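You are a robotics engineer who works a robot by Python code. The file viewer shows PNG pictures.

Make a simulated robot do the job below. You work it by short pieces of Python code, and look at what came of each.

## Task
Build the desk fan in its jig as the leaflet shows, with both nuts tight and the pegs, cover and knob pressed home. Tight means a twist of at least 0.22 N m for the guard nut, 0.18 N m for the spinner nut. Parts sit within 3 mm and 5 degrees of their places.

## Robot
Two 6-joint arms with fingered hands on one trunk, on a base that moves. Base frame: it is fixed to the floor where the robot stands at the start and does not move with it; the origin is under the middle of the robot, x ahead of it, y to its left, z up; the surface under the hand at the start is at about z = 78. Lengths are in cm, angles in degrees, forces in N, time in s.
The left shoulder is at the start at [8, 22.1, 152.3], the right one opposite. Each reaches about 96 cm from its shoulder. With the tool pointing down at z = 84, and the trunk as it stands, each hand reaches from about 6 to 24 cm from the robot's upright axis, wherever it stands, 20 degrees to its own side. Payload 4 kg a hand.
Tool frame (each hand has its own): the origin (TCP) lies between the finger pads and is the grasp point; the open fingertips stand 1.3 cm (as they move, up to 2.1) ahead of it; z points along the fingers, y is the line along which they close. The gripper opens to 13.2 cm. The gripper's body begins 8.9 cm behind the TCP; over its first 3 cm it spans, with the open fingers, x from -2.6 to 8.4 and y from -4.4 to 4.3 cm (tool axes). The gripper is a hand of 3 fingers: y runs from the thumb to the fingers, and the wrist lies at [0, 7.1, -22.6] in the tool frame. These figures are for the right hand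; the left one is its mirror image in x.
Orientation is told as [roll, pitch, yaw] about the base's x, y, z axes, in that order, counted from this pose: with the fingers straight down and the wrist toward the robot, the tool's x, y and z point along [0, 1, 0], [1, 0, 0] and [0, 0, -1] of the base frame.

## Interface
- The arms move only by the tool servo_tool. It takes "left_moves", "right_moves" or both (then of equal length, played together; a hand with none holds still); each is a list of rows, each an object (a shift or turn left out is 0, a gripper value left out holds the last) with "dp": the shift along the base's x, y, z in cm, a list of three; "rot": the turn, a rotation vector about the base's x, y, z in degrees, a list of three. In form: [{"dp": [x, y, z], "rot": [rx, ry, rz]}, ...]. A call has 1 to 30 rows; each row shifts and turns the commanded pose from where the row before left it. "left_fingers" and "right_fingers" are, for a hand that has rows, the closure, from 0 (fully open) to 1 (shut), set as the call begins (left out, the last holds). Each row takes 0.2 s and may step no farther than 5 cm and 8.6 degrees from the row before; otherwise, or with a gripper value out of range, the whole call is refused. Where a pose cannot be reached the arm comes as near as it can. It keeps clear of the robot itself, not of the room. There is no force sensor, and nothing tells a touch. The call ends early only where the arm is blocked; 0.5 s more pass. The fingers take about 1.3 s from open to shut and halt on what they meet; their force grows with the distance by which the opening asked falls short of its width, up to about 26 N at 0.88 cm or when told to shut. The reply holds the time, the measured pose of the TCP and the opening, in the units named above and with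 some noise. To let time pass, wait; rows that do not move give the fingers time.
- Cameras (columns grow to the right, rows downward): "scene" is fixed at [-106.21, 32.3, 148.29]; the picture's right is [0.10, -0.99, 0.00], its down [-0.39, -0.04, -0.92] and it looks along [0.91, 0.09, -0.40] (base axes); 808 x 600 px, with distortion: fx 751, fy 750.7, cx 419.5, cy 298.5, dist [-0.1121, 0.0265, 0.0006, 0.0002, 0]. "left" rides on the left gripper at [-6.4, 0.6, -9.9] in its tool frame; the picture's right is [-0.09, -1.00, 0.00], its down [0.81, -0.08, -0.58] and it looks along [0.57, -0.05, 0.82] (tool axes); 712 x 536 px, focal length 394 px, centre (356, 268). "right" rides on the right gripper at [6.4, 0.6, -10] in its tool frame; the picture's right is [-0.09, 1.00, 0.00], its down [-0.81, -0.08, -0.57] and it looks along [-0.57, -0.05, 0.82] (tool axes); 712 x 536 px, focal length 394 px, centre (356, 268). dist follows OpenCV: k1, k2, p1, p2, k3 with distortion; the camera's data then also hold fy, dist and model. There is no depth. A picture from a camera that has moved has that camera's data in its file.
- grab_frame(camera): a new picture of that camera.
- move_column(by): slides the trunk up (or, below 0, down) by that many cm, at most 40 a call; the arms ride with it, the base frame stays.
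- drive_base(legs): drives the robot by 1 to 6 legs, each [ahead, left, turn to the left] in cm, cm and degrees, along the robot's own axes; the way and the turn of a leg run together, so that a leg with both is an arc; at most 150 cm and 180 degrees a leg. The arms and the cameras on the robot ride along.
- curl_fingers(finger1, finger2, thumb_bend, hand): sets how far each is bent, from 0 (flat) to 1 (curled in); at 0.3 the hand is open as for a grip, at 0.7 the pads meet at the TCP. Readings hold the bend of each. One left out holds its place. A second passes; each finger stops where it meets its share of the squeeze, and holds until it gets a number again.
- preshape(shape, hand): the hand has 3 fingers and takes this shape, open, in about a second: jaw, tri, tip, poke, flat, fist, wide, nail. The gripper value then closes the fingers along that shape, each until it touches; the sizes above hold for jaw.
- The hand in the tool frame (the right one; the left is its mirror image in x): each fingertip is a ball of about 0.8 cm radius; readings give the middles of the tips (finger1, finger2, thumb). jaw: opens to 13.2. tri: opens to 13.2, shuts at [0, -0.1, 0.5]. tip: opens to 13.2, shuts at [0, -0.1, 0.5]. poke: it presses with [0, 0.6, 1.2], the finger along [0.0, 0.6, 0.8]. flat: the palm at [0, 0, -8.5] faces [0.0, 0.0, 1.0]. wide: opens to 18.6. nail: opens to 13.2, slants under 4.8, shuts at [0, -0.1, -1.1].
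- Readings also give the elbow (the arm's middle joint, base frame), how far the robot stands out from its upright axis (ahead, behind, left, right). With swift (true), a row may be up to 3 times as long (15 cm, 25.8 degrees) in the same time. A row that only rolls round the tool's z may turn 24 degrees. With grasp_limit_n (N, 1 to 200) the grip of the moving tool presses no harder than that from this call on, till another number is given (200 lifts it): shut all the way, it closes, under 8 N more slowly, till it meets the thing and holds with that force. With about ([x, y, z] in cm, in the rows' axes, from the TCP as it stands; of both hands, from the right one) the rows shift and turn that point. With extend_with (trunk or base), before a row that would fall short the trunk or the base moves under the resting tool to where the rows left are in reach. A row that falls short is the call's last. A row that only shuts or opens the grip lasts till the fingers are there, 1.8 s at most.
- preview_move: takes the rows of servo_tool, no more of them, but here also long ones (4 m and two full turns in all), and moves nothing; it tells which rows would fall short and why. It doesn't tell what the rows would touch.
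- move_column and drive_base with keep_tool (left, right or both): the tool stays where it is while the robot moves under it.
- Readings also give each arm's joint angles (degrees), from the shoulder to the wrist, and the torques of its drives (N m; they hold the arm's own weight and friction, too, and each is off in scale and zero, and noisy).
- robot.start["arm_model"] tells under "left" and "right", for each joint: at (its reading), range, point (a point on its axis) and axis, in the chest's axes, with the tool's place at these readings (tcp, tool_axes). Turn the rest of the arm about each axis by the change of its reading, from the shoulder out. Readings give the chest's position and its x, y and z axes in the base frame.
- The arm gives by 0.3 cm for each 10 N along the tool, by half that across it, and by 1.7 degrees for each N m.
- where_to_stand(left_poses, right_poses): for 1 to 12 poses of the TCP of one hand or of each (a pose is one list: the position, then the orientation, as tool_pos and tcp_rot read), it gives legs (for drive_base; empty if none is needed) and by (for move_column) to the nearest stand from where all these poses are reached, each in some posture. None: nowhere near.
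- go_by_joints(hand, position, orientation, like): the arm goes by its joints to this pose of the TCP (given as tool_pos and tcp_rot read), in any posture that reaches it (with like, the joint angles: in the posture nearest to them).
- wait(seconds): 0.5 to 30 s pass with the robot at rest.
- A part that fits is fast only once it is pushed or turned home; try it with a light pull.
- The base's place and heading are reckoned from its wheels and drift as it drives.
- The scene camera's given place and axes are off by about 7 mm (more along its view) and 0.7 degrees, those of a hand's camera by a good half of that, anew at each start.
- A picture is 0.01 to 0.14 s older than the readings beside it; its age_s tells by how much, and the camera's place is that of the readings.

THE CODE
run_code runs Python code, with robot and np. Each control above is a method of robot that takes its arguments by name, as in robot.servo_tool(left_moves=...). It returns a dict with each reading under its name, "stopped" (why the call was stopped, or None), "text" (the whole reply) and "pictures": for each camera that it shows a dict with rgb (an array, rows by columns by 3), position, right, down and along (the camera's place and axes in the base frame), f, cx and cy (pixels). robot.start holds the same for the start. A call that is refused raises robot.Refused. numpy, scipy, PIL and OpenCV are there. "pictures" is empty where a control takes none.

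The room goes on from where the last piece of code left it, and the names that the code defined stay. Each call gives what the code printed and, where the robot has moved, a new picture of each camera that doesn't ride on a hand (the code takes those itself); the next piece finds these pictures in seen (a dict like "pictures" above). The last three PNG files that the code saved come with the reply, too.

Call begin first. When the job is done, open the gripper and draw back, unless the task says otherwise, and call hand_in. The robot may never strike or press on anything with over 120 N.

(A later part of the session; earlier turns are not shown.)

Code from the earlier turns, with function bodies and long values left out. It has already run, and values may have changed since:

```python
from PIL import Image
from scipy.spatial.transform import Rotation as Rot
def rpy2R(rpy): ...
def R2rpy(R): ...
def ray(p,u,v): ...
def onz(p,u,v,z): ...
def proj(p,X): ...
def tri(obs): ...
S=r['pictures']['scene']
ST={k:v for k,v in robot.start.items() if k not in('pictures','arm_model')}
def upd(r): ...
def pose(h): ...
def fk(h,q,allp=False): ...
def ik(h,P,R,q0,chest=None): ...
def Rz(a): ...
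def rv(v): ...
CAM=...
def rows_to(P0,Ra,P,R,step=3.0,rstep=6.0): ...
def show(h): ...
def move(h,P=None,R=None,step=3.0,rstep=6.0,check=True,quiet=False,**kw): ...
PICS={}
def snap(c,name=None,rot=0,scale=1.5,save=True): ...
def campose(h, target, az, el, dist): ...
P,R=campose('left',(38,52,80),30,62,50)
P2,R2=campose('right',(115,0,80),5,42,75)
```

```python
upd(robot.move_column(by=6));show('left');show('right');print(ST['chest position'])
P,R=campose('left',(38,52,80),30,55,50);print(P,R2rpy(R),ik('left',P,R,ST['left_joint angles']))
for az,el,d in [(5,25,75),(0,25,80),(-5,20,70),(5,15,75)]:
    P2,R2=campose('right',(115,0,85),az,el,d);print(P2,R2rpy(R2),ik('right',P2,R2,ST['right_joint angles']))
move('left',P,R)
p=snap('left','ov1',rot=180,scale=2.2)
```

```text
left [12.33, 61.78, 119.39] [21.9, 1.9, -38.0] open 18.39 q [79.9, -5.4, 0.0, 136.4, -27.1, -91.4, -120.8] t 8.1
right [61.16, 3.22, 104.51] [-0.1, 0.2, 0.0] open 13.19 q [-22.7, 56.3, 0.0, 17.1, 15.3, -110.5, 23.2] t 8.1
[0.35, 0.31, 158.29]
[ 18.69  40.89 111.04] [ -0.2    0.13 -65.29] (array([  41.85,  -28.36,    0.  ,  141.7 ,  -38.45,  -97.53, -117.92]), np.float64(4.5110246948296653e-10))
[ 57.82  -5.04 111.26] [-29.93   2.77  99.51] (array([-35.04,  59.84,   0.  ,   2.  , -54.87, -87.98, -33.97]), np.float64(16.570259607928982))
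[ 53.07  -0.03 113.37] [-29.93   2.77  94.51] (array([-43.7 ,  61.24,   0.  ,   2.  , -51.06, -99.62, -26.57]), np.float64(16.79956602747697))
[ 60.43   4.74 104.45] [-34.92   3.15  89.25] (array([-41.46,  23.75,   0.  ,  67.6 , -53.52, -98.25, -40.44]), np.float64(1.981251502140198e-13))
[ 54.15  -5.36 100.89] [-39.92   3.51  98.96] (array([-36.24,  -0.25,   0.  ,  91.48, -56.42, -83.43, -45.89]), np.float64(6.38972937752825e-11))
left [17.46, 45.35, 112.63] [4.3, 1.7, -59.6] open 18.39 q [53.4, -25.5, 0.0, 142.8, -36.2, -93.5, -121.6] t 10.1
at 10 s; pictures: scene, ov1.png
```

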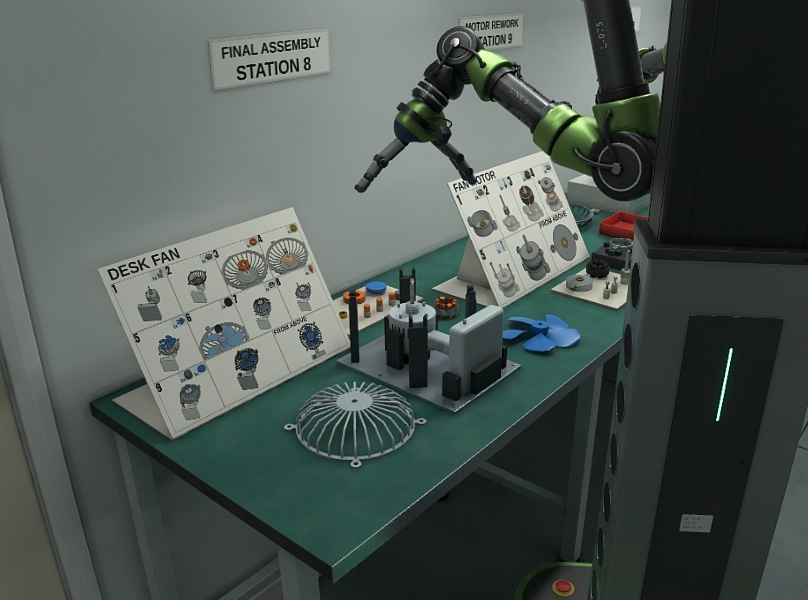

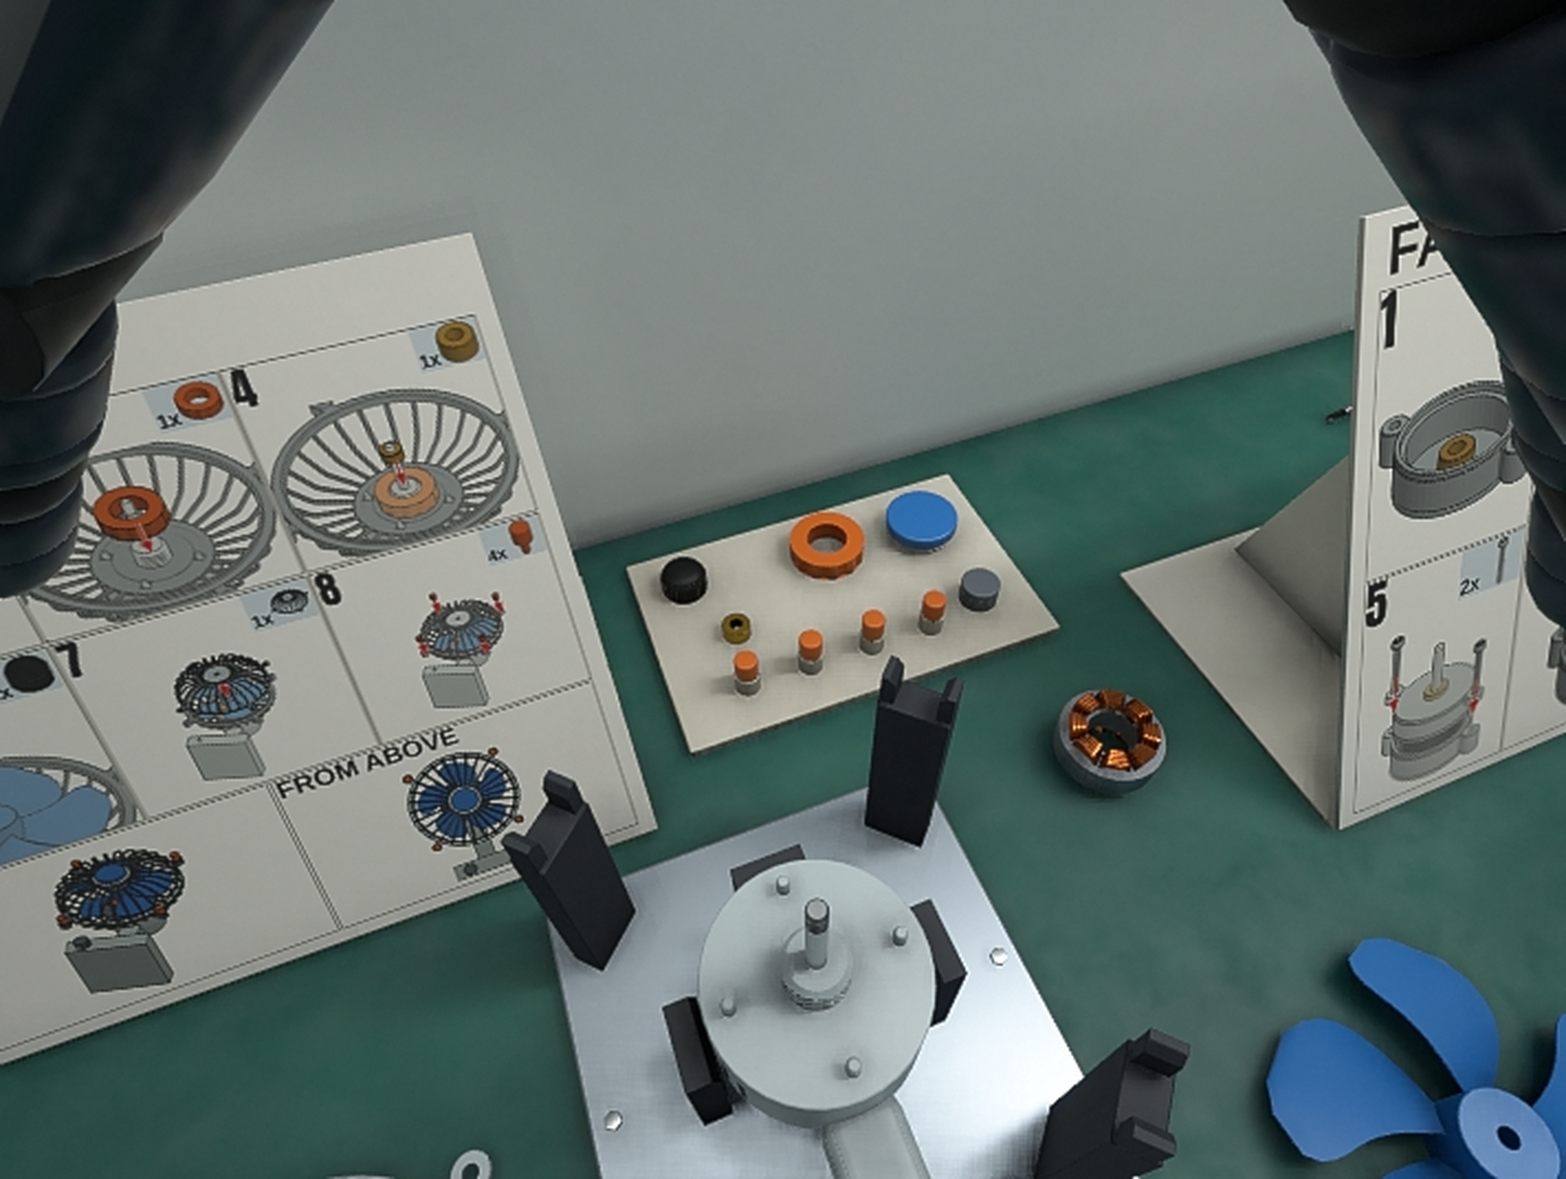

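```python
print(ST['text'][:600])
def move(h,P=None,R=None,step=3.0,rstep=6.0,quiet=False,**kw):
    P0,Ra=pose(h)
    if P is None: P=P0
    if R is None: R=Ra
    R=np.array(R,float)
    if R.shape==(3,): R=rpy2R(R)
    rows=rows_to(P0,Ra,P,R,step,rstep)
    for i in range(0,len(rows),30):
        r=upd(robot.servo_tool(**{h+'_moves':rows[i:i+30]},**kw))
        first=r['text'].split('\nt:')[0]
        if not quiet or r.get('stopped'): print('>',first[:400])
        if r.get('stopped'): break
    if not quiet: show(h)
    return r
P2,R2=campose('right',(115,0,88),-8,22,68);print(P2,R2rpy(R2),ik('right',P2,R2,ST['right_joint angles']))
print(robot.preview_move(right_moves=rows_to(*pose('right'),P2,R2))['text'])
```

```text
t: 10.1
left_tool_pos: [17.46, 45.35, 112.63]
left_tcp_rot: [4.3, 1.7, -59.6]
left_opening: 18.39
left_shape: wide
left_bend: [0.03, 0.03, 0.22]
left_fingertips: [[-1.15, 10.16, -1.16], [1.2, 10.1, -1.14], [0.05, -10.19, -1.41]]
left_joint angles: [53.4, -25.5, 0.0, 142.8, -36.2, -93.5, -121.6]
left_joint torques: [0.09, 0.27, 0.43, 6.25, -0.26, 0.32, 0.03]
left_elbow: [0.3, 11.67, 122.6]
left hand out of reach, approached as far as the arm can: row 7 (row 7: the arm would meet the robot's body; short by 2.1 cm and 3.0 degrees)
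right_tool_pos: [61.15, 3.21, 104.56]
right_tcp_rot: [-0.1, 0.2, 0
[ 63.3    7.23 108.6 ] [-32.92   3.    86.36] (array([ -41.2 ,   33.15,    0.  ,   59.93,  -52.29, -102.34,  -41.22]), np.float64(9.797156122189466e-14))
right hand would fall short: row 6, 8 (row 6: joint 5 at its end (1 is at the shoulder); short by 0.2 cm and 3.0 degrees; another posture of the arm reaches the last pose; with extend_with the robot looks for a place from which the rows are in reach)
right fingertips at the last pose, as now bent (base frame): [[62.7, 14.3, 107.3], [64.7, 14.2, 108.6], [62.8, -0.6, 108.8]]
at 10 s; pictures: scene
```

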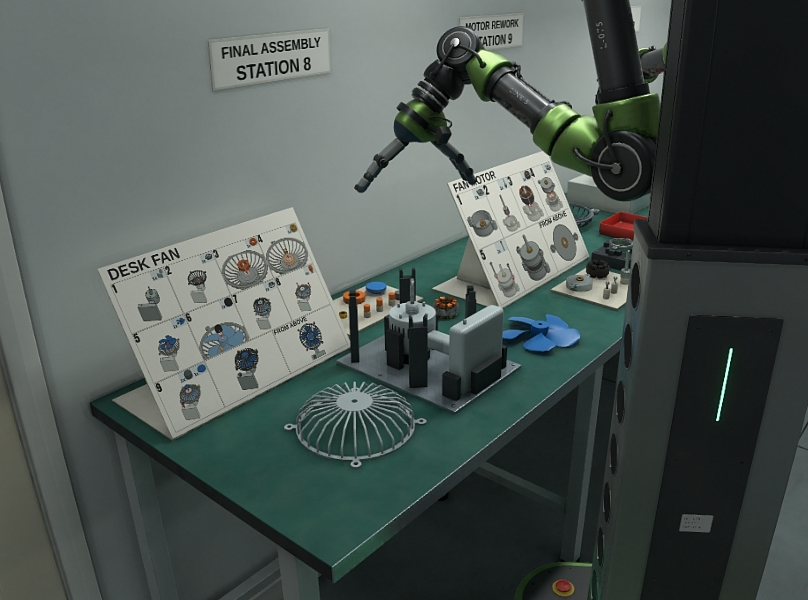

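```python
def chest(): return np.array(ST['chest position']),np.array(ST['chest axes']).T
def fkw(h,q):
    c,A=chest();p,R=fk(h,q);return A@p+c,A@R
def jpath(h,P,R,q0=None,seed=None,step=3.5,rstep=7):
    R=np.array(R,float)
    if R.shape==(3,): R=rpy2R(R)
    qs=np.array(ST[h+'_joint angles'],float) if q0 is None else q0
    q1,e=ik(h,P,R,qs if seed is None else seed)
    if e>.05: raise Exception('no ik %s %s'%(q1,e))
    Ps,Rs=pose(h);pf,rf=fkw(h,qs)
    off=Ps-pf;woff=Rot.from_matrix(Rs@rf.T).as_rotvec()
    for n in range(1,90):
        L=[]
        for i in range(n+1):
            s=i/n;p,r=fkw(h,qs+(q1-qs)*s);L.append((p+off*(1-s),Rot.from_rotvec(woff*(1-s)).as_matrix()@r))
        rows=[dict(dp=(b[0]-a[0]).tolist(),rot=Rot.from_matrix(b[1]@a[1].T).as_rotvec(degrees=True).tolist()) for a,b in zip(L,L[1:])]
        if max(np.linalg.norm(r['dp']) for r in rows)<=step and max(np.linalg.norm(r['rot']) for r in rows)<=rstep: break
    return rows,np.array([l[0] for l in L]),q1
def run(h,rows,quiet=False,**kw):
    for i in range(0,len(rows),30):
        r=upd(robot.servo_tool(**{h+'_moves':rows[i:i+30]},**kw))
        bad=[l for l in r['text'].split('\n') if ('reach' in l or 'block' in l or 'short' in l)]
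        if bad: print('>',bad)
        if r.get('stopped') or bad: break
    if not quiet: show(h)
    return r
def move(h,P=None,R=None,step=3.0,rstep=6.0,quiet=False,**kw):
    P0,Ra=pose(h)
    if P is None: P=P0
    if R is None: R=Ra
    R=np.array(R,float)
    if R.shape==(3,): R=rpy2R(R)
    return run(h,rows_to(P0,Ra,P,R,step,rstep),quiet,**kw)
def movej(h,P,R,zmin=100,seed=None,**kw):
    rows,L,q1=jpath(h,P,R,seed=seed)
    if L[:,2].min()<zmin: print(L);raise Exception('path too low')
    return run(h,rows,**kw)
P2=np.array([62,-2,114.]);R2=rpy2R([-32,3,88])
rows,L,q1=jpath('right',P2,R2);print(L,q1)
print(robot.preview_move(right_moves=rows)['text'])
```

```text
Traceback (most recent call last):
  File "code10", line 40, in <module>
    rows,L,q1=jpath('right',P2,R2);print(L,q1)
              ~~~~~^^^^^^^^^^^^^^^
  File "code10", line 10, in jpath
    if e>.05: raise Exception('no ik %s %s'%(q1,e))
              ^^^^^^^^^^^^^^^^^^^^^^^^^^^^^^^^^^^^^
Exception: no ik [-35.73  64.08   0.     2.   -52.61 -93.93 -27.27] 11.840613002260106
at 10 s; pictures: none, as the robot has not moved
```

```python
ik1=ik
def ik(h,P,R,q0,chest=None):
    q0=np.array(q0,float)
    q,e=ik1(h,P,R,q0,chest)
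    if e<.02: return q,e
    best=(q,e)
    for s in ([q0[0],10,0,90,q0[4],q0[5],q0[6]],[0,10,0,90,0,-90,q0[6]],[0,10,0,90,0,-90,0]):
        q,e=ik1(h,P,R,s,chest)
        if e<best[1]: best=(q,e)
        if e<.02: break
    return best
rows,L,q1=jpath('right',P2,R2);print(L,q1)
print(robot.preview_move(right_moves=rows)['text'])
```

```text
[[ 61.15   3.21 104.56]
 [ 62.15   3.33 104.18]
 [ 63.04   3.44 103.95]
 [ 63.82   3.54 103.87]
 [ 64.47   3.61 103.92]
 [ 65.01   3.65 104.1 ]
 [ 65.42   3.64 104.39]
 [ 65.71   3.58 104.79]
 [ 65.87   3.44 105.3 ]
 [ 65.9    3.23 105.91]
 [ 65.82   2.93 106.61]
 [ 65.62   2.54 107.4 ]
 [ 65.3    2.06 108.29]
 [ 64.87   1.46 109.26]
 [ 64.32   0.77 110.32]
 [ 63.66  -0.04 111.46]
 [ 62.89  -0.97 112.69]
 [ 62.    -2.   114.  ]] [ -34.04   22.14    0.     87.01  -54.62 -105.5   -60.3 ]
every row is in reach
right fingertips at the last pose, as now bent (base frame): [[61.3, 5.1, 112.7], [63.3, 5.1, 114.0], [61.8, -9.8, 114.2]]
at 10 s; pictures: scene
```

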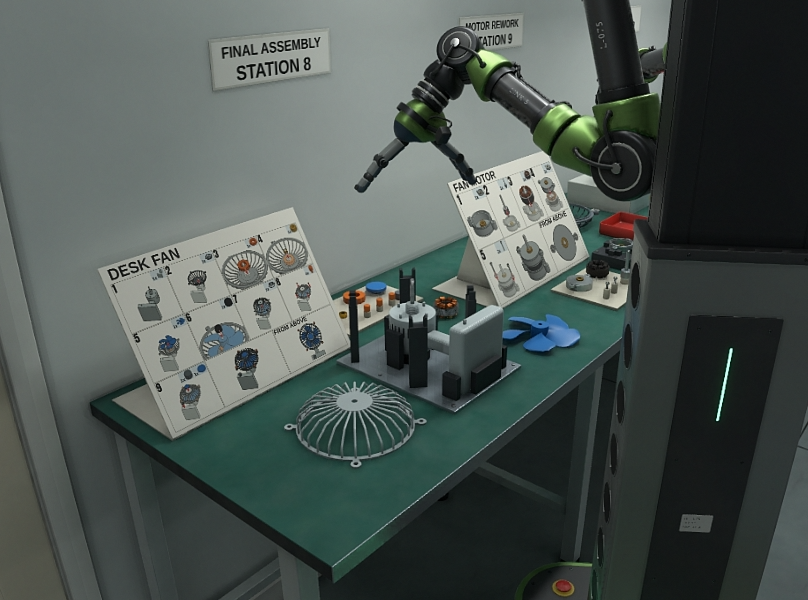

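```python
run('right',rows)
upd(robot.preshape(shape='wide',hand='right'))
p=snap('right','ov2',rot=180,scale=2.2)
```

```text
right [61.91, -2.15, 114.02] [-32.0, 2.8, 88.1] open 13.19 q [-33.9, 21.3, 0.0, 88.6, -54.5, -105.7, -61.0] t 14.2
at 15 s; pictures: scene, ov2.png
```

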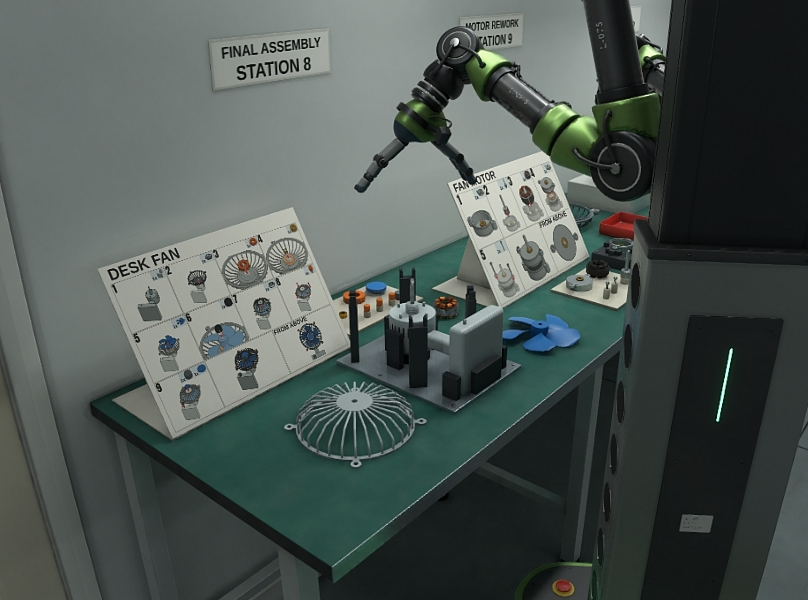

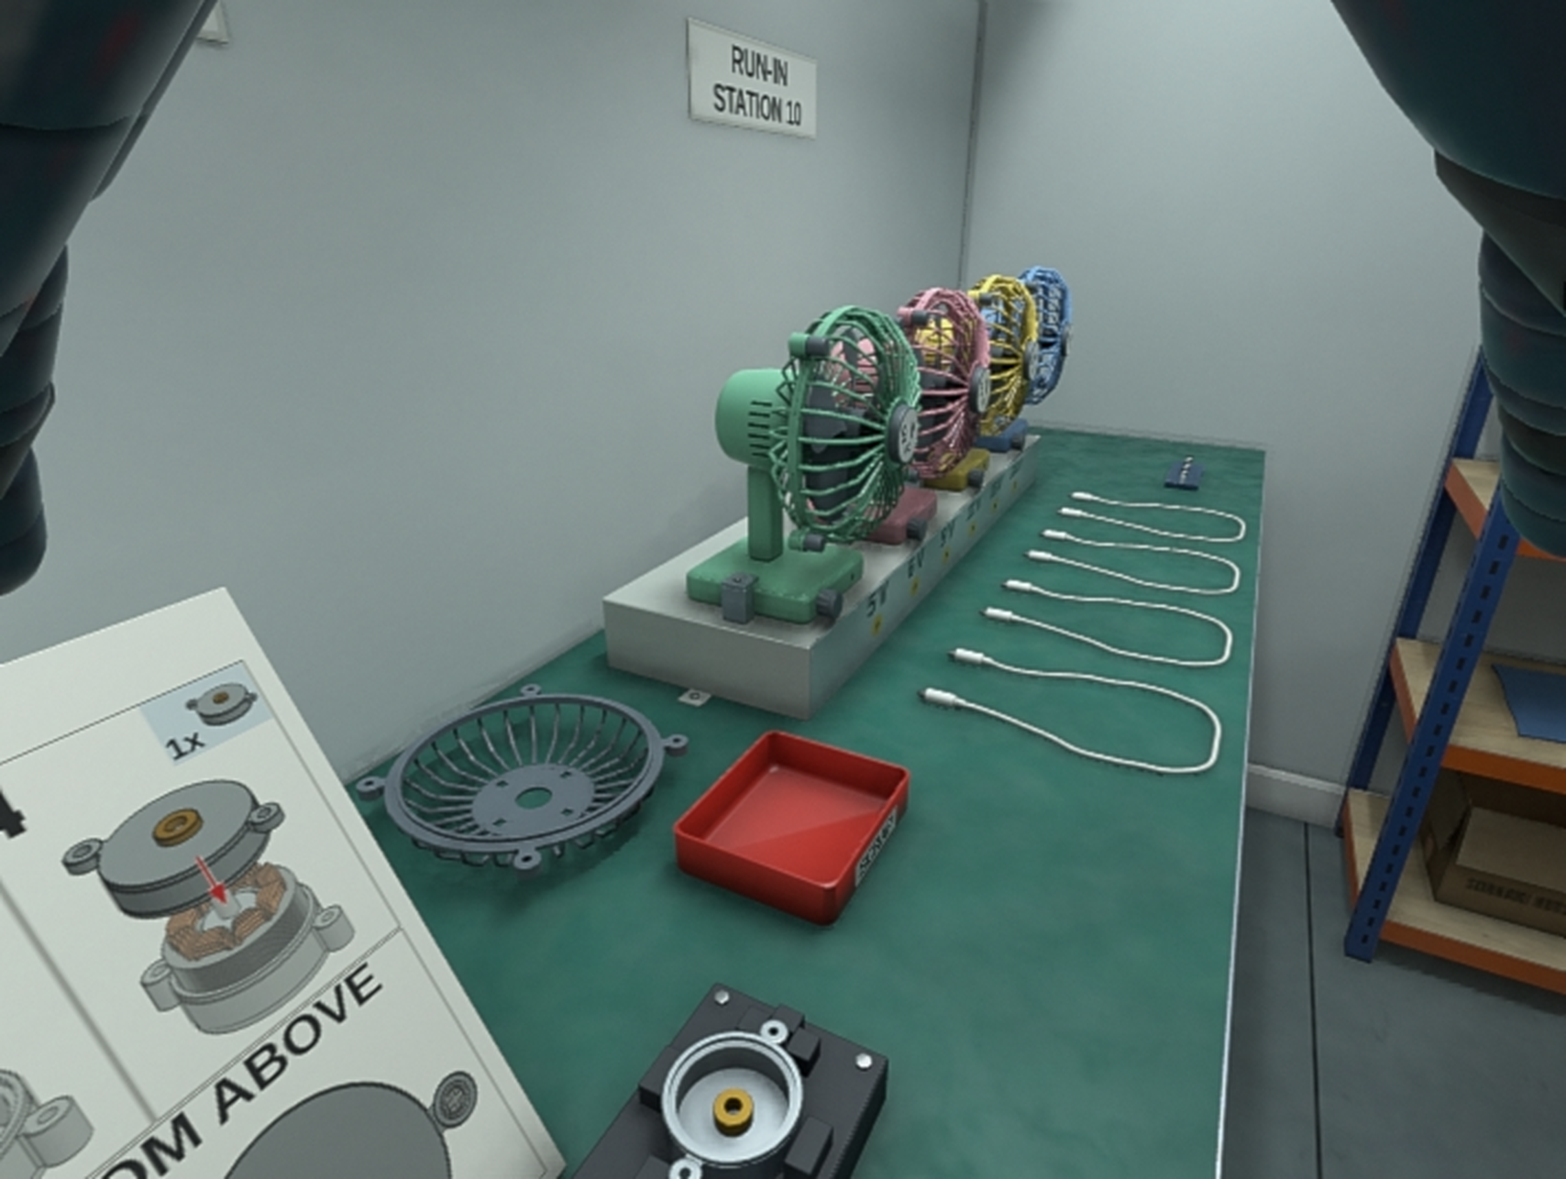

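```python
U=np.array([np.cos(np.radians(-33)),np.sin(np.radians(-33)),0]);V=np.array([-U[1],U[0],0])
def uv(X): X=np.array(X);return np.array([X@U,X@V,X[2]])
def px(u,v,s=2.2): return 711.5-(u+.5)/s+0.0, 535.5-(v+.5)/s+0.0
p=PICS['ov2']
for n,(u,v,z) in dict(hub=(533,797,78.3),l1=(531,689,82),l2=(676,742,82),l3=(527,859,82),l4=(371,787,82),red=(830,920,78),edge=(1222,1100,78),edge2=(1264,452,78),wall=(600,632,78),box=(808,717,78),leaf=(565,1168,78),leaftop=(223,588,102)).items():
    X=onz(p,*px(u,v),z);print(n,X,uv(X))
p=PICS['ov1']
for n,(u,v,z) in dict(boss=(817,965,90),spin=(683,575,80),cover=(921,515,80.5),peg=(746,662,81.5),blade=(1508,1136,81)).items():
    X=onz(p,*px(u,v),z);print(n,X,uv(X))
print(robot.grab_frame(camera='left').keys())
for sh in ['jaw','tri','tip','nail','wide']:
    upd(robot.preshape(shape=sh,hand='right'))
    for c in [0,.3,.6,.8,.9,1]:
        r=upd(robot.servo_tool(right_moves=[{}],right_fingers=c))
        print(sh,c,r['right_opening'],r['right_bend'],r['right_fingertips'])
        if c==.9 and sh in('tri','tip','nail'): snap('right','sh_'+sh,rot=180,scale=1)
upd(robot.preshape(shape='wide',hand='right'));print(ST['t'])
```

```text
hub [107.91  11.84  78.3 ] [84.05 68.7  78.3 ]
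l1 [118.24  13.12  82.  ] [92.02 75.41 82.  ]
l2 [108.61   0.78  82.  ] [90.66 59.81 82.  ]
l3 [96.28 10.1  82.  ] [75.24 60.91 82.  ]
l4 [105.21  22.26  82.  ] [76.11 75.98 82.  ]
red [93.15 -8.76 78.  ] [82.89 43.38 78.  ]
edge [ 78.81 -26.49  78.  ] [80.52 20.71 78.  ]
edge2 [ 203.68 -111.54   78.  ] [231.57  17.38  78.  ]
wall [137.35   9.12  78.  ] [110.22  82.45  78.  ]
box [117.58 -10.8   78.  ] [104.49  54.98  78.  ]
leaf [79.03  6.17 78.  ] [62.93 48.22 78.  ]
leaftop [ 94.11  22.43 102.  ] [ 66.71  70.07 102.  ]
boss [19.5  46.02 90.  ] [-8.71 49.22 90.  ]
spin [36.75 68.01 80.  ] [-6.22 77.06 80.  ]
cover [49.56 57.94 80.5 ] [10.01 75.58 80.5 ]
peg [32.88 59.9  81.5 ] [-5.05 68.14 81.5 ]
blade [32.21 21.27 81.  ] [15.43 35.39 81.  ]
dict_keys(['stopped', 'text', 'taken', 'pictures'])
jaw 0 13.15 [0.3, 0.3, 0.29] [[1.17, 7.42, 0.43], [-1.22, 7.44, 0.51], [-0.01, -7.5, 0.44]]
jaw 0.3 9.1 [0.43, 0.43, 0.43] [[1.26, 5.28, 0.63], [-1.19, 5.3, 0.55], [0.0, -5.44, 0.4]]
jaw 0.6 5.24 [0.54, 0.54, 0.54] [[1.13, 3.35, 0.51], [-1.23, 3.4, 0.54], [-0.04, -3.55, 0.43]]
jaw 0.8 2.65 [0.62, 0.63, 0.62] [[1.18, 1.99, 0.51], [-1.24, 1.99, 0.47], [-0.06, -2.15, 0.38]]
jaw 0.9 1.31 [0.67, 0.67, 0.66] [[1.23, 1.32, 0.48], [-1.2, 1.3, 0.37], [-0.02, -1.38, 0.42]]
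jaw 1 0.03 [0.72, 0.72, 0.72] [[1.12, 0.34, 0.37], [-1.21, 0.31, 0.35], [-0.06, -0.15, 0.12]]
tri 0 13.16 [0.3, 0.3, 0.3] [[1.18, 7.42, 0.56], [-1.2, 7.3, 0.64], [0.01, -7.52, 0.41]]
tri 0.3 9.24 [0.42, 0.42, 0.42] [[1.18, 5.35, 0.53], [-1.19, 5.4, 0.48], [0.04, -5.52, 0.35]]
tri 0.6 5.25 [0.54, 0.55, 0.54] [[1.22, 3.44, 0.57], [-1.16, 3.41, 0.54], [-0.05, -3.46, 0.42]]
tri 0.8 2.69 [0.63, 0.63, 0.62] [[1.2, 1.95, 0.53], [-1.22, 1.97, 0.51], [0.0, -2.05, 0.4]]
tri 0.9 1.16 [0.66, 0.66, 0.66] [[1.15, 1.45, 0.46], [-1.14, 1.42, 0.49], [0.0, -1.51, 0.34]]
tri 1 0.0 [0.73, 0.73, 0.74] [[1.2, 0.12, 0.28], [-1.21, 0.14, 0.29], [0.01, -0.08, 0.11]]
tip 0 13.15 [0.3, 0.3, 0.3] [[1.25, 7.39, 0.47], [-1.17, 7.39, 0.66], [0.01, -7.5, 0.37]]
tip 0.3 8.86 [0.43, 0.43, 0.43] [[1.18, 5.19, 0.65], [-1.21, 5.14, 0.61], [-0.01, -5.12, 0.49]]
tip 0.6 5.27 [0.54, 0.54, 0.54] [[1.14, 3.45, 0.44], [-1.11, 3.42, 0.47], [0.1, -3.52, 0.34]]
tip 0.8 2.59 [0.63, 0.63, 0.62] [[1.17, 1.97, 0.55], [-1.19, 1.99, 0.51], [0.03, -2.01, 0.27]]
tip 0.9 1.39 [0.66, 0.66, 0.66] [[1.18, 1.55, 0.46], [-1.21, 1.53, 0.52], [0.0, -1.43, 0.44]]
tip 1 0.0 [0.73, 0.73, 0.74] [[1.23, 0.14, 0.28], [-1.13, 0.17, 0.32], [0.01, 0.0, -0.03]]
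nail 0 13.23 [0.3, 0.3, 0.26] [[1.16, 7.49, 0.47], [-1.14, 7.44, 0.49], [0.0, -7.57, 0.5]]
nail 0.3 9.12 [0.42, 0.42, 0.42] [[1.18, 5.39, 0.48], [-1.18, 5.45, 0.48], [0.05, -5.43, 0.45]]
nail 0.6 5.36 [0.58, 0.58, 0.48] [[1.24, 3.27, -0.69], [-1.2, 3.39, -0.71], [0.02, -3.48, -0.73]]
nail 0.8 2.62 [0.67, 0.68, 0.48] [[1.28, 2.12, -1.07], [-1.26, 2.08, -1.03], [0.08, -2.17, -1.15]]
nail 0.9 1.31 [0.72, 0.72, 0.52] [[1.18, 1.42, -1.09], [-1.2, 1.41, -1.08], [-0.03, -1.51, -1.21]]
nail 1 0.01 [0.78, 0.78, 0.63] [[1.21, 0.24, -1.31], [-1.19, 0.32, -1.23], [0.0, -0.17, -1.61]]
wide 0 18.57 [0.01, 0.02, 0.2] [[1.2, 10.2, -1.2], [-1.27, 10.15, -1.22], [0.05, -10.23, -1.41]]
wide 0.3 12.98 [0.31, 0.31, 0.31] [[1.17, 7.26, 0.55], [-1.15, 7.19, 0.53], [0.03, -7.42, 0.48]]
wide 0.6 7.36 [0.48, 0.48, 0.48] [[1.26, 4.45, 0.34], [-1.19, 4.54, 0.48], [0.02, -4.66, 0.43]]
wide 0.8 3.58 [0.6, 0.59, 0.59] [[1.15, 2.51, 0.52], [-1.18, 2.56, 0.53], [-0.03, -2.6, 0.3]]
wide 0.9 1.78 [0.65, 0.65, 0.65] [[1.1, 1.74, 0.47], [-1.26, 1.71, 0.41], [-0.02, -1.86, 0.35]]
wide 1 0.03 [0.73, 0.73, 0.73] [[1.19, 0.25, 0.35], [-1.21, 0.26, 0.28], [0.02, -0.13, 0.06]]
58.2
at 58 s; pictures: scene, sh_tri.png, sh_tip.png, sh_nail.png
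```

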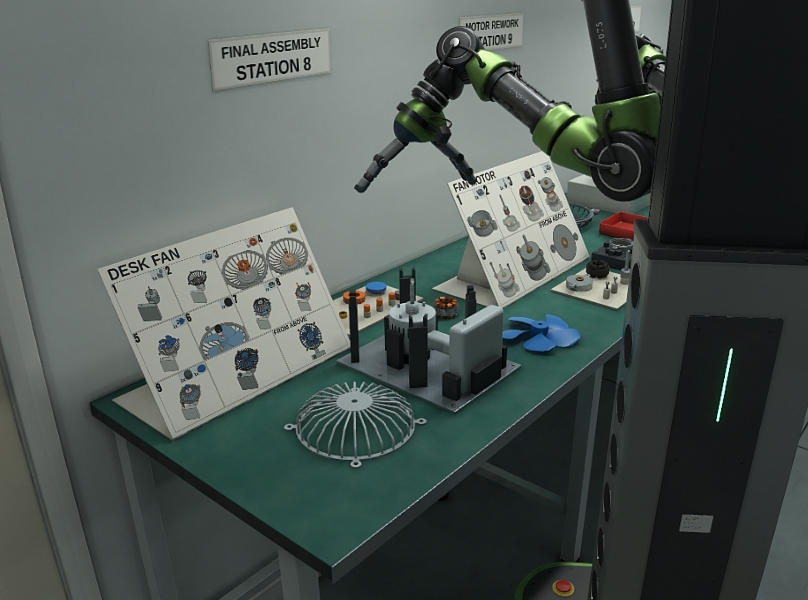

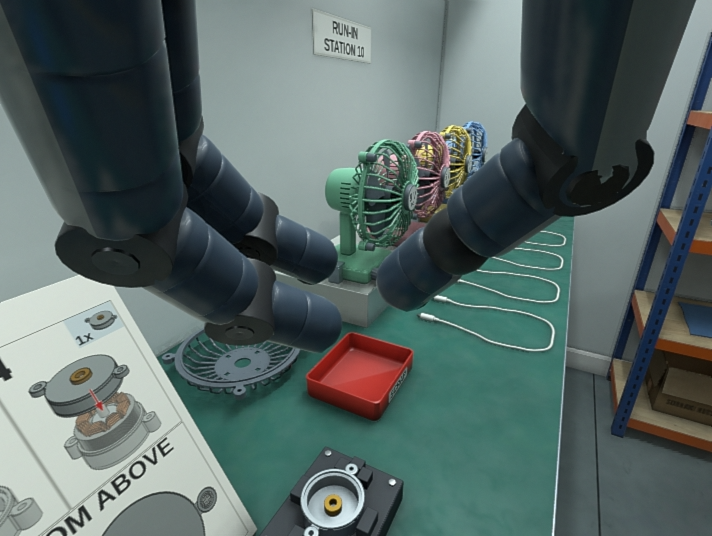

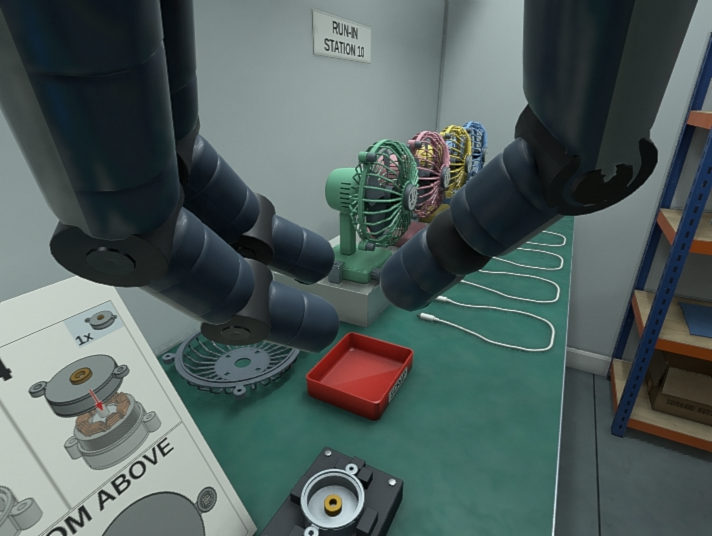

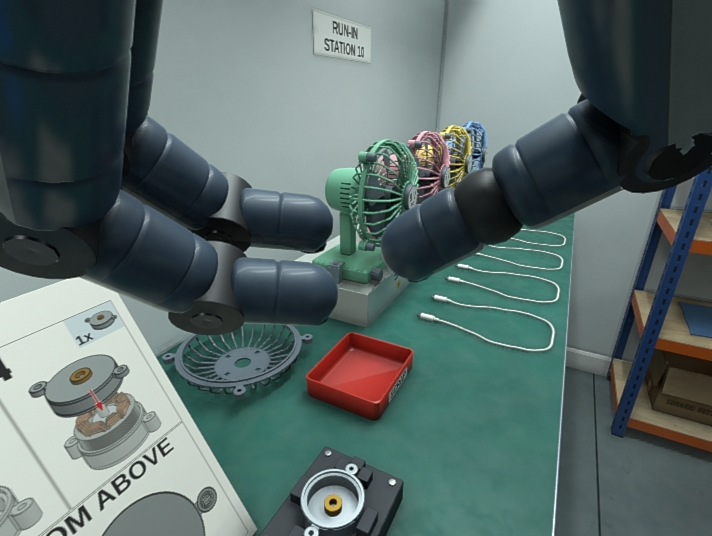

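```python
def yawr(h,pos,cz,stepdeg=10):
    out=[];ch=(np.array([0,0,cz]),np.eye(3))
    for yaw in range(0,360,stepdeg):
        ok=False
        for s7 in (-120,120):
            q,e=ik1(h,pos,rpy2R([0,0,yaw]),[0,20,0,80,0,-80,s7],ch)
            if e<.05 and q[1]>-22: ok=True;break
        out.append('#' if ok else '.')
    return ''.join(out)
print(' '*27+'0        90       180      270')
for pos in [(52,0,95),(58,0,95),(52,10,95),(52,-10,95),(70,0,80),(77,0,80),(77,-15,80),(40,-22,82)]:
    for cz in [158,148,138,128]:
        print('%-20s %d R '%(str(pos),cz),yawr('right',pos,cz))
```

```text
0        90       180      270
(52, 0, 95)          158 R  #....################.##############
(52, 0, 95)          148 R  ..........###########.##########....
(52, 0, 95)          138 R  ............########..########......
(52, 0, 95)          128 R  ..............######..######........
(58, 0, 95)          158 R  ........############.#############..
(58, 0, 95)          148 R  .........###########..###########...
(58, 0, 95)          138 R  ...........#########..########......
(58, 0, 95)          128 R  .............#######..#######.......
(52, 10, 95)         158 R  .........#############.############.
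(52, 10, 95)         148 R  ..........###########..###########..
(52, 10, 95)         138 R  .............########..#########....
(52, 10, 95)         128 R  ..............#######..#######......
(52, -10, 95)        158 R  ......##############.#############..
(52, -10, 95)        148 R  ..........#########..##########.....
(52, -10, 95)        138 R  ............#######..#######........
(52, -10, 95)        128 R  ..............#####..#####..........
(70, 0, 80)          158 R  ....................................
(70, 0, 80)          148 R  ....................................
(70, 0, 80)          138 R  ...............#####.#####..........
(70, 0, 80)          128 R  ...........#########.#########......
(77, 0, 80)          158 R  ....................................
(77, 0, 80)          148 R  ....................................
(77, 0, 80)          138 R  ....................................
(77, 0, 80)          128 R  ................####.###............
(77, -15, 80)        158 R  ....................................
(77, -15, 80)        148 R  ....................................
(77, -15, 80)        138 R  ..................##................
(77, -15, 80)        128 R  ............#######.######..........
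(40, -22, 82)        158 R  ##################.#################
(40, -22, 82)        148 R  ......############.############.....
(40, -22, 82)        138 R  ........##########.##########.......
(40, -22, 82)        128 R  ..........########.########.........
at 58 s; pictures: none, as the robot has not moved
```

```python
def onv(p,u,v,vv):
    o,d=ray(p,u,v);return uv(o+d*(vv-o@V)/(d@V))
for n,(u,v) in dict(legtop=(592,372),legbot=(570,555),leg2=(600,400),leg0=(300,580)).items():
    print(n,[onv(S,u,v,vv) for vv in(25,28,32)])
for z in (15,25,35): print(z,uv(onz(S,516,592,z)),uv(onz(S,560,563,z)),uv(onz(S,562,587,z)))
im=Image.fromarray(np.clip(seen['scene']['rgb']*2.2,0,255).astype(np.uint8)).crop((400,300,808,600)).resize((1632,1200),Image.LANCZOS).save('a.png')
```

```text
legtop [array([17.7 , 25.  , 75.19]), array([24.39, 28.  , 71.26]), array([33.32, 32.  , 66.01])]
legbot [array([17.14, 25.  , 27.71]), array([23.8 , 28.  , 21.23]), array([32.68, 32.  , 12.58])]
leg2 [array([23.3, 25. , 66. ]), array([30.29, 28.  , 61.57]), array([39.62, 32.  , 55.67])]
leg0 [array([-61.25,  25.  ,  79.67]), array([-58.8 ,  28.  ,  75.98]), array([-55.55,  32.  ,  71.06])]
15 [11.09 34.84 15.  ] [26.12 31.46 15.  ] [19.24 27.01 15.  ]
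25 [ 2.26 29.92 25.  ] [16.16 26.79 25.  ] [ 9.8  22.67 25.  ]
35 [-6.58 25.   35.  ] [ 6.2  22.12 35.  ] [ 0.35 18.34 35.  ]
at 58 s; pictures: a.png
```

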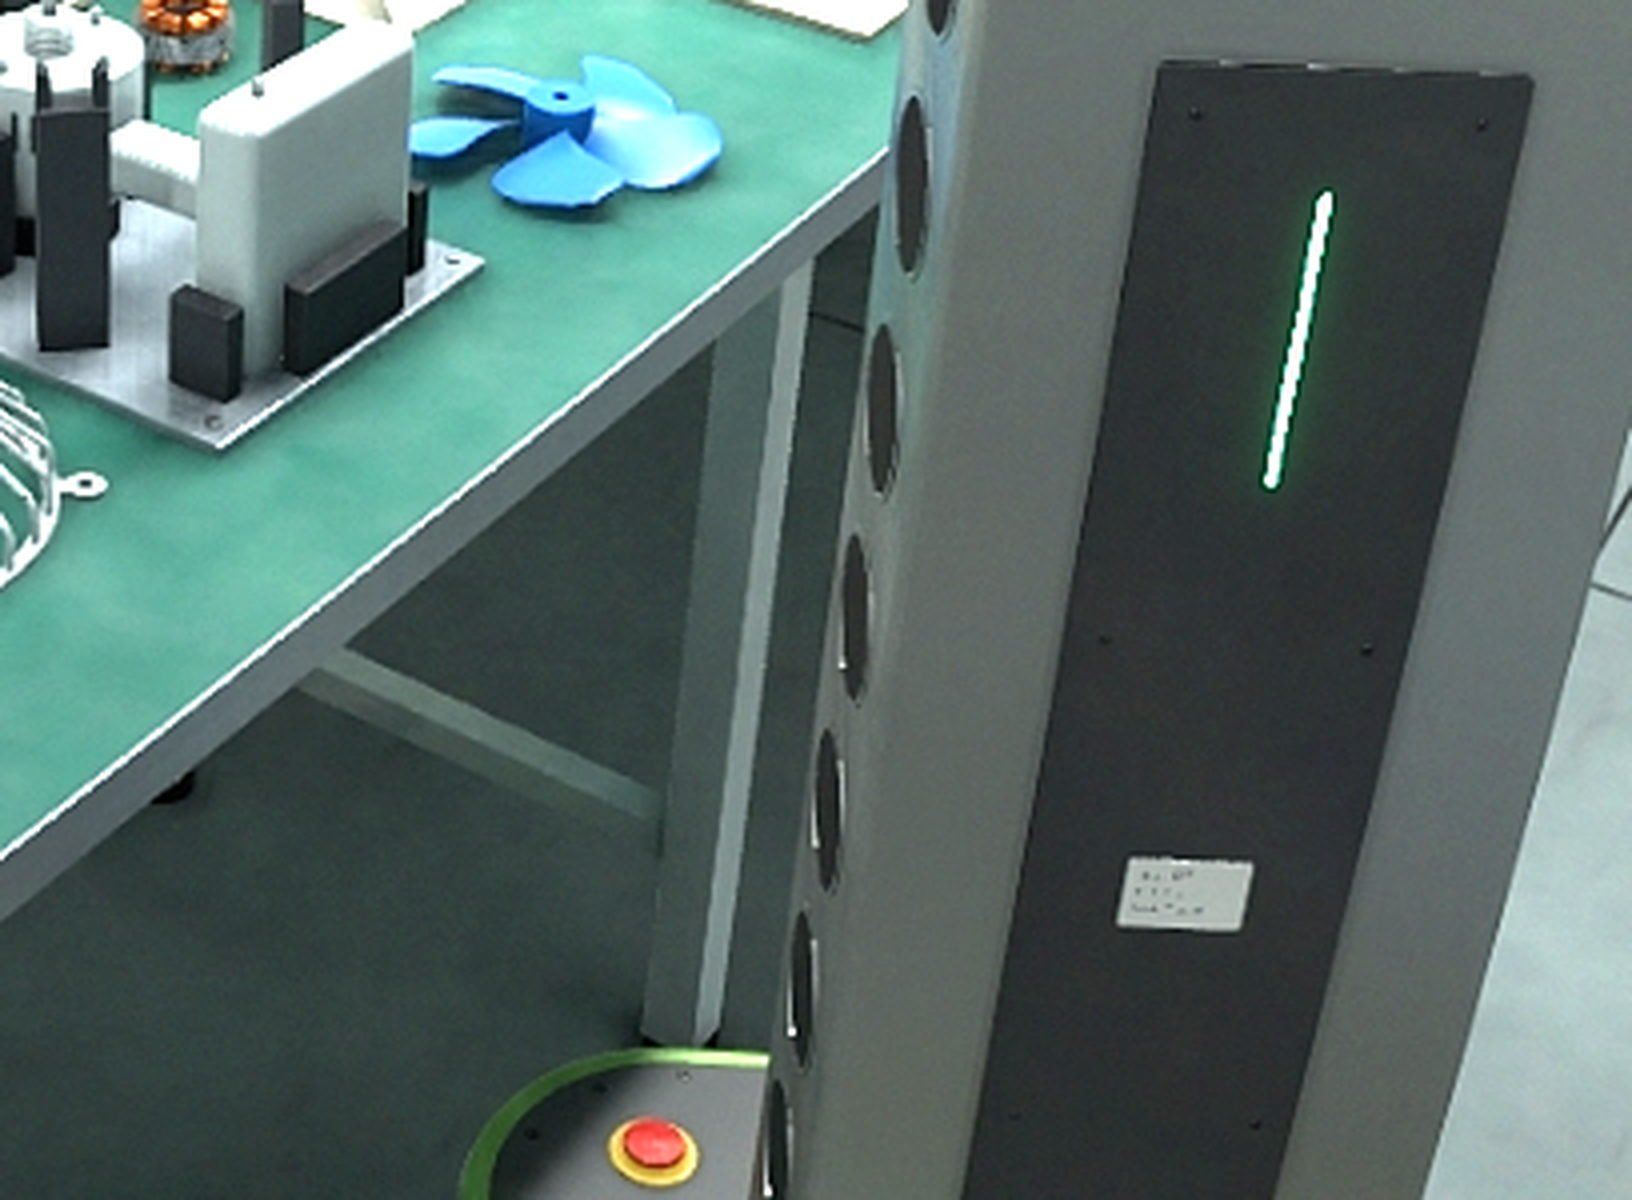

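```python
print(uv(onz(S,570,563,0)))
r=upd(robot.drive_base(legs=[[-6.5,-10,0],[0,0,56.5]]))
print(r['text'])
```

```text
[42.77 36.26  0.  ]
t: 62.2
left_tool_pos: [-36.33, 28.25, 112.92]
left_tcp_rot: [4.3, 1.7, -0.9]
left_opening: 18.39
left_shape: wide
left_bend: [0.03, 0.03, 0.22]
left_fingertips: [[-1.15, 10.16, -1.16], [1.2, 10.1, -1.14], [0.05, -10.19, -1.41]]
left_joint angles: [53.3, -25.3, 0.0, 142.7, -36.2, -93.7, -121.6]
left_joint torques: [-0.22, -0.55, 0.35, 6.52, -0.39, 0.4, 0.09]
left_elbow: [-16.81, -3.76, 123.08]
right_tool_pos: [27.39, 41.59, 114.01]
right_tcp_rot: [-31.9, 2.8, 146.9]
right_opening: 18.6
right_shape: wide
right_bend: [0.01, 0.02, 0.16]
right_fingertips: [[1.18, 10.3, -1.35], [-1.22, 10.19, -1.32], [-0.05, -10.28, -1.53]]
right_joint angles: [-33.9, 21.2, 0.0, 88.9, -54.6, -105.9, -61.1]
right_joint torques: [0.47, 17.55, 0.52, 9.34, -0.45, 0.22, -0.07]
right_elbow: [15.62, 2.3, 124.7]
trunk travel left (down, up): [-83.5, 0.5]
robot x, y, heading: [-6.96, -9.94, 58.9]
stands out: [63.7, 29.0, 55.6, 32.0]
chest position: [-6.61, -9.78, 158.25]
chest axes: [[0.5185, 0.8551, -0.0015], [-0.8551, 0.5185, -0.0005], [0.0004, 0.0015, 1.0]]
at 62 s; pictures: scene
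```

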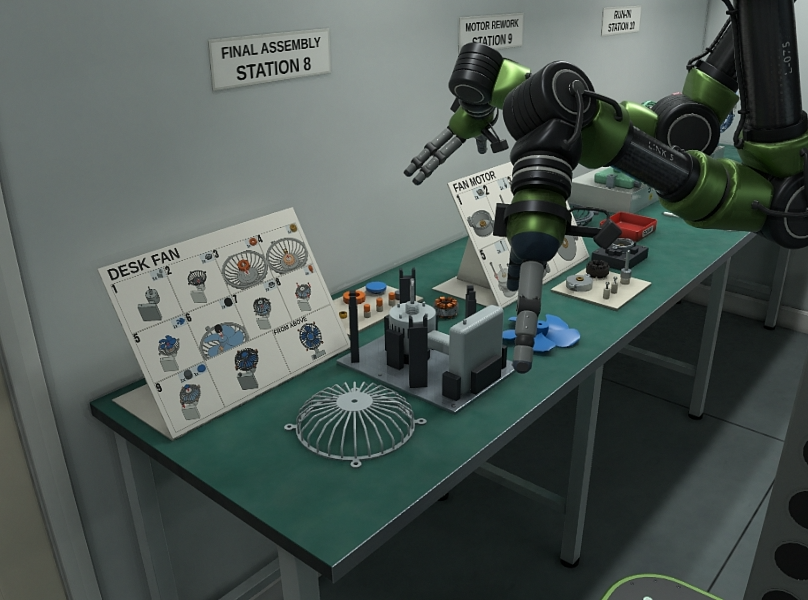

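```python
H=57.0
def Wp(u,v,z): return u*U+v*V+np.array([0,0,z])
def down(yaw): return rpy2R([0,0,yaw+H])
for h in ['left','right']:
    L=[]
    for i in range(5):
        r=robot.grab_frame(camera=h);p=r['pictures'][h];L.append(np.r_[p['position'],p['along']*57.3,p['right']*57.3])
    print(np.array(L).std(0), r['taken'])
def viewpose(h,target,R,dist):
    a=R@CAM[h]['R'][:,2]
    return np.array(target)-dist*a-R@CAM[h]['p']
JIG=Wp(-8.7,49.2,90)
for yaw in (125,160,235,270,300):
    P=viewpose('right',JIG,down(yaw),29);print(yaw,uv(P),ik('right',P,down(yaw),[0,20,0,80,0,-80,-120 if yaw<200 else 120]))
print(ST['right_joint angles'])
```

```text
[0. 0. 0. 0. 0. 0. 0. 0. 0.] 
[0. 0. 0. 0. 0. 0. 0. 0. 0.] 
125 [ -3.59  40.41 103.78] (array([-36.34,  19.71,   0.  ,  80.03, -40.62, -99.48, -94.  ]), np.float64(1.095059623450187e-10))
160 [  0.53  44.94 103.78] (array([ -27.85,   15.58,    0.  ,   85.98,  -30.44,  -75.31, -129.54]), np.float64(1.610420689661242e-14))
235 [ -2.19  57.01 103.78] (array([-16.15,  35.9 ,   0.  ,  54.06,  26.78, -59.16, 135.4 ]), np.float64(4.626438156820493e-12))
270 [ -7.85  59.33 103.78] (array([-18.15,  58.35,   0.  ,  12.12,  43.2 , -60.98,  91.3 ]), np.float64(1.5587537725483882))
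300 [-13.03  58.4  103.78] (array([-22.21,  59.44,   0.  ,  12.12,  40.74, -74.7 ,  71.44]), np.float64(4.987312664688907))
[-33.9, 21.2, 0.0, 88.9, -54.6, -105.9, -61.1]
at 62 s; pictures: none, as the robot has not moved
```

```python
def avgpose(hs,n=4):
    acc={h:[] for h in hs}
    for i in range(n):
        upd(robot.wait(seconds=0.5))
        for h in hs: acc[h].append(pose(h)+(np.array(ST[h+'_fingertips']),))
    out={}
    for h in hs:
        out[h]=(np.mean([a[0] for a in acc[h]],0),Rot.from_matrix([a[1] for a in acc[h]]).mean().as_matrix(),np.mean([a[2] for a in acc[h]],0))
    return out,acc
o,acc=avgpose(['right'],8)
print(np.array([np.r_[a[0],R2rpy(a[1])] for a in acc['right']]))
P=viewpose('right',JIG,down(125),29)
movej('right',P,down(125))
p=snap('right','j1',rot=180,scale=2.2)
P0,R0_=pose('right');print(R0_.T@(p['position']-P0),R0_.T@p['right'],R0_.T@p['down'],R0_.T@p['along'])
```

```text
[[ 27.37  41.59 114.   -31.9    2.8  146.8 ]
 [ 27.37  41.59 114.   -31.9    2.8  146.8 ]
 [ 27.37  41.6  114.01 -31.9    2.8  146.8 ]
 [ 27.37  41.59 114.01 -31.9    2.8  146.8 ]
 [ 27.37  41.59 114.   -31.9    2.8  146.8 ]
 [ 27.37  41.59 114.01 -31.9    2.8  146.8 ]
 [ 27.37  41.59 114.01 -31.9    2.8  146.8 ]
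 [ 27.37  41.59 114.   -31.9    2.8  146.8 ]]
right [18.96, 35.71, 103.98] [-0.1, 0.0, -177.8] open 18.6 q [-36.3, 19.1, 0.0, 81.4, -40.7, -99.7, -94.5] t 68.2
[ 6.4   0.39 -9.88] [-0.09  1.    0.  ] [-0.81 -0.07 -0.58] [-0.57 -0.05  0.82]
at 68 s; pictures: scene, j1.png
```

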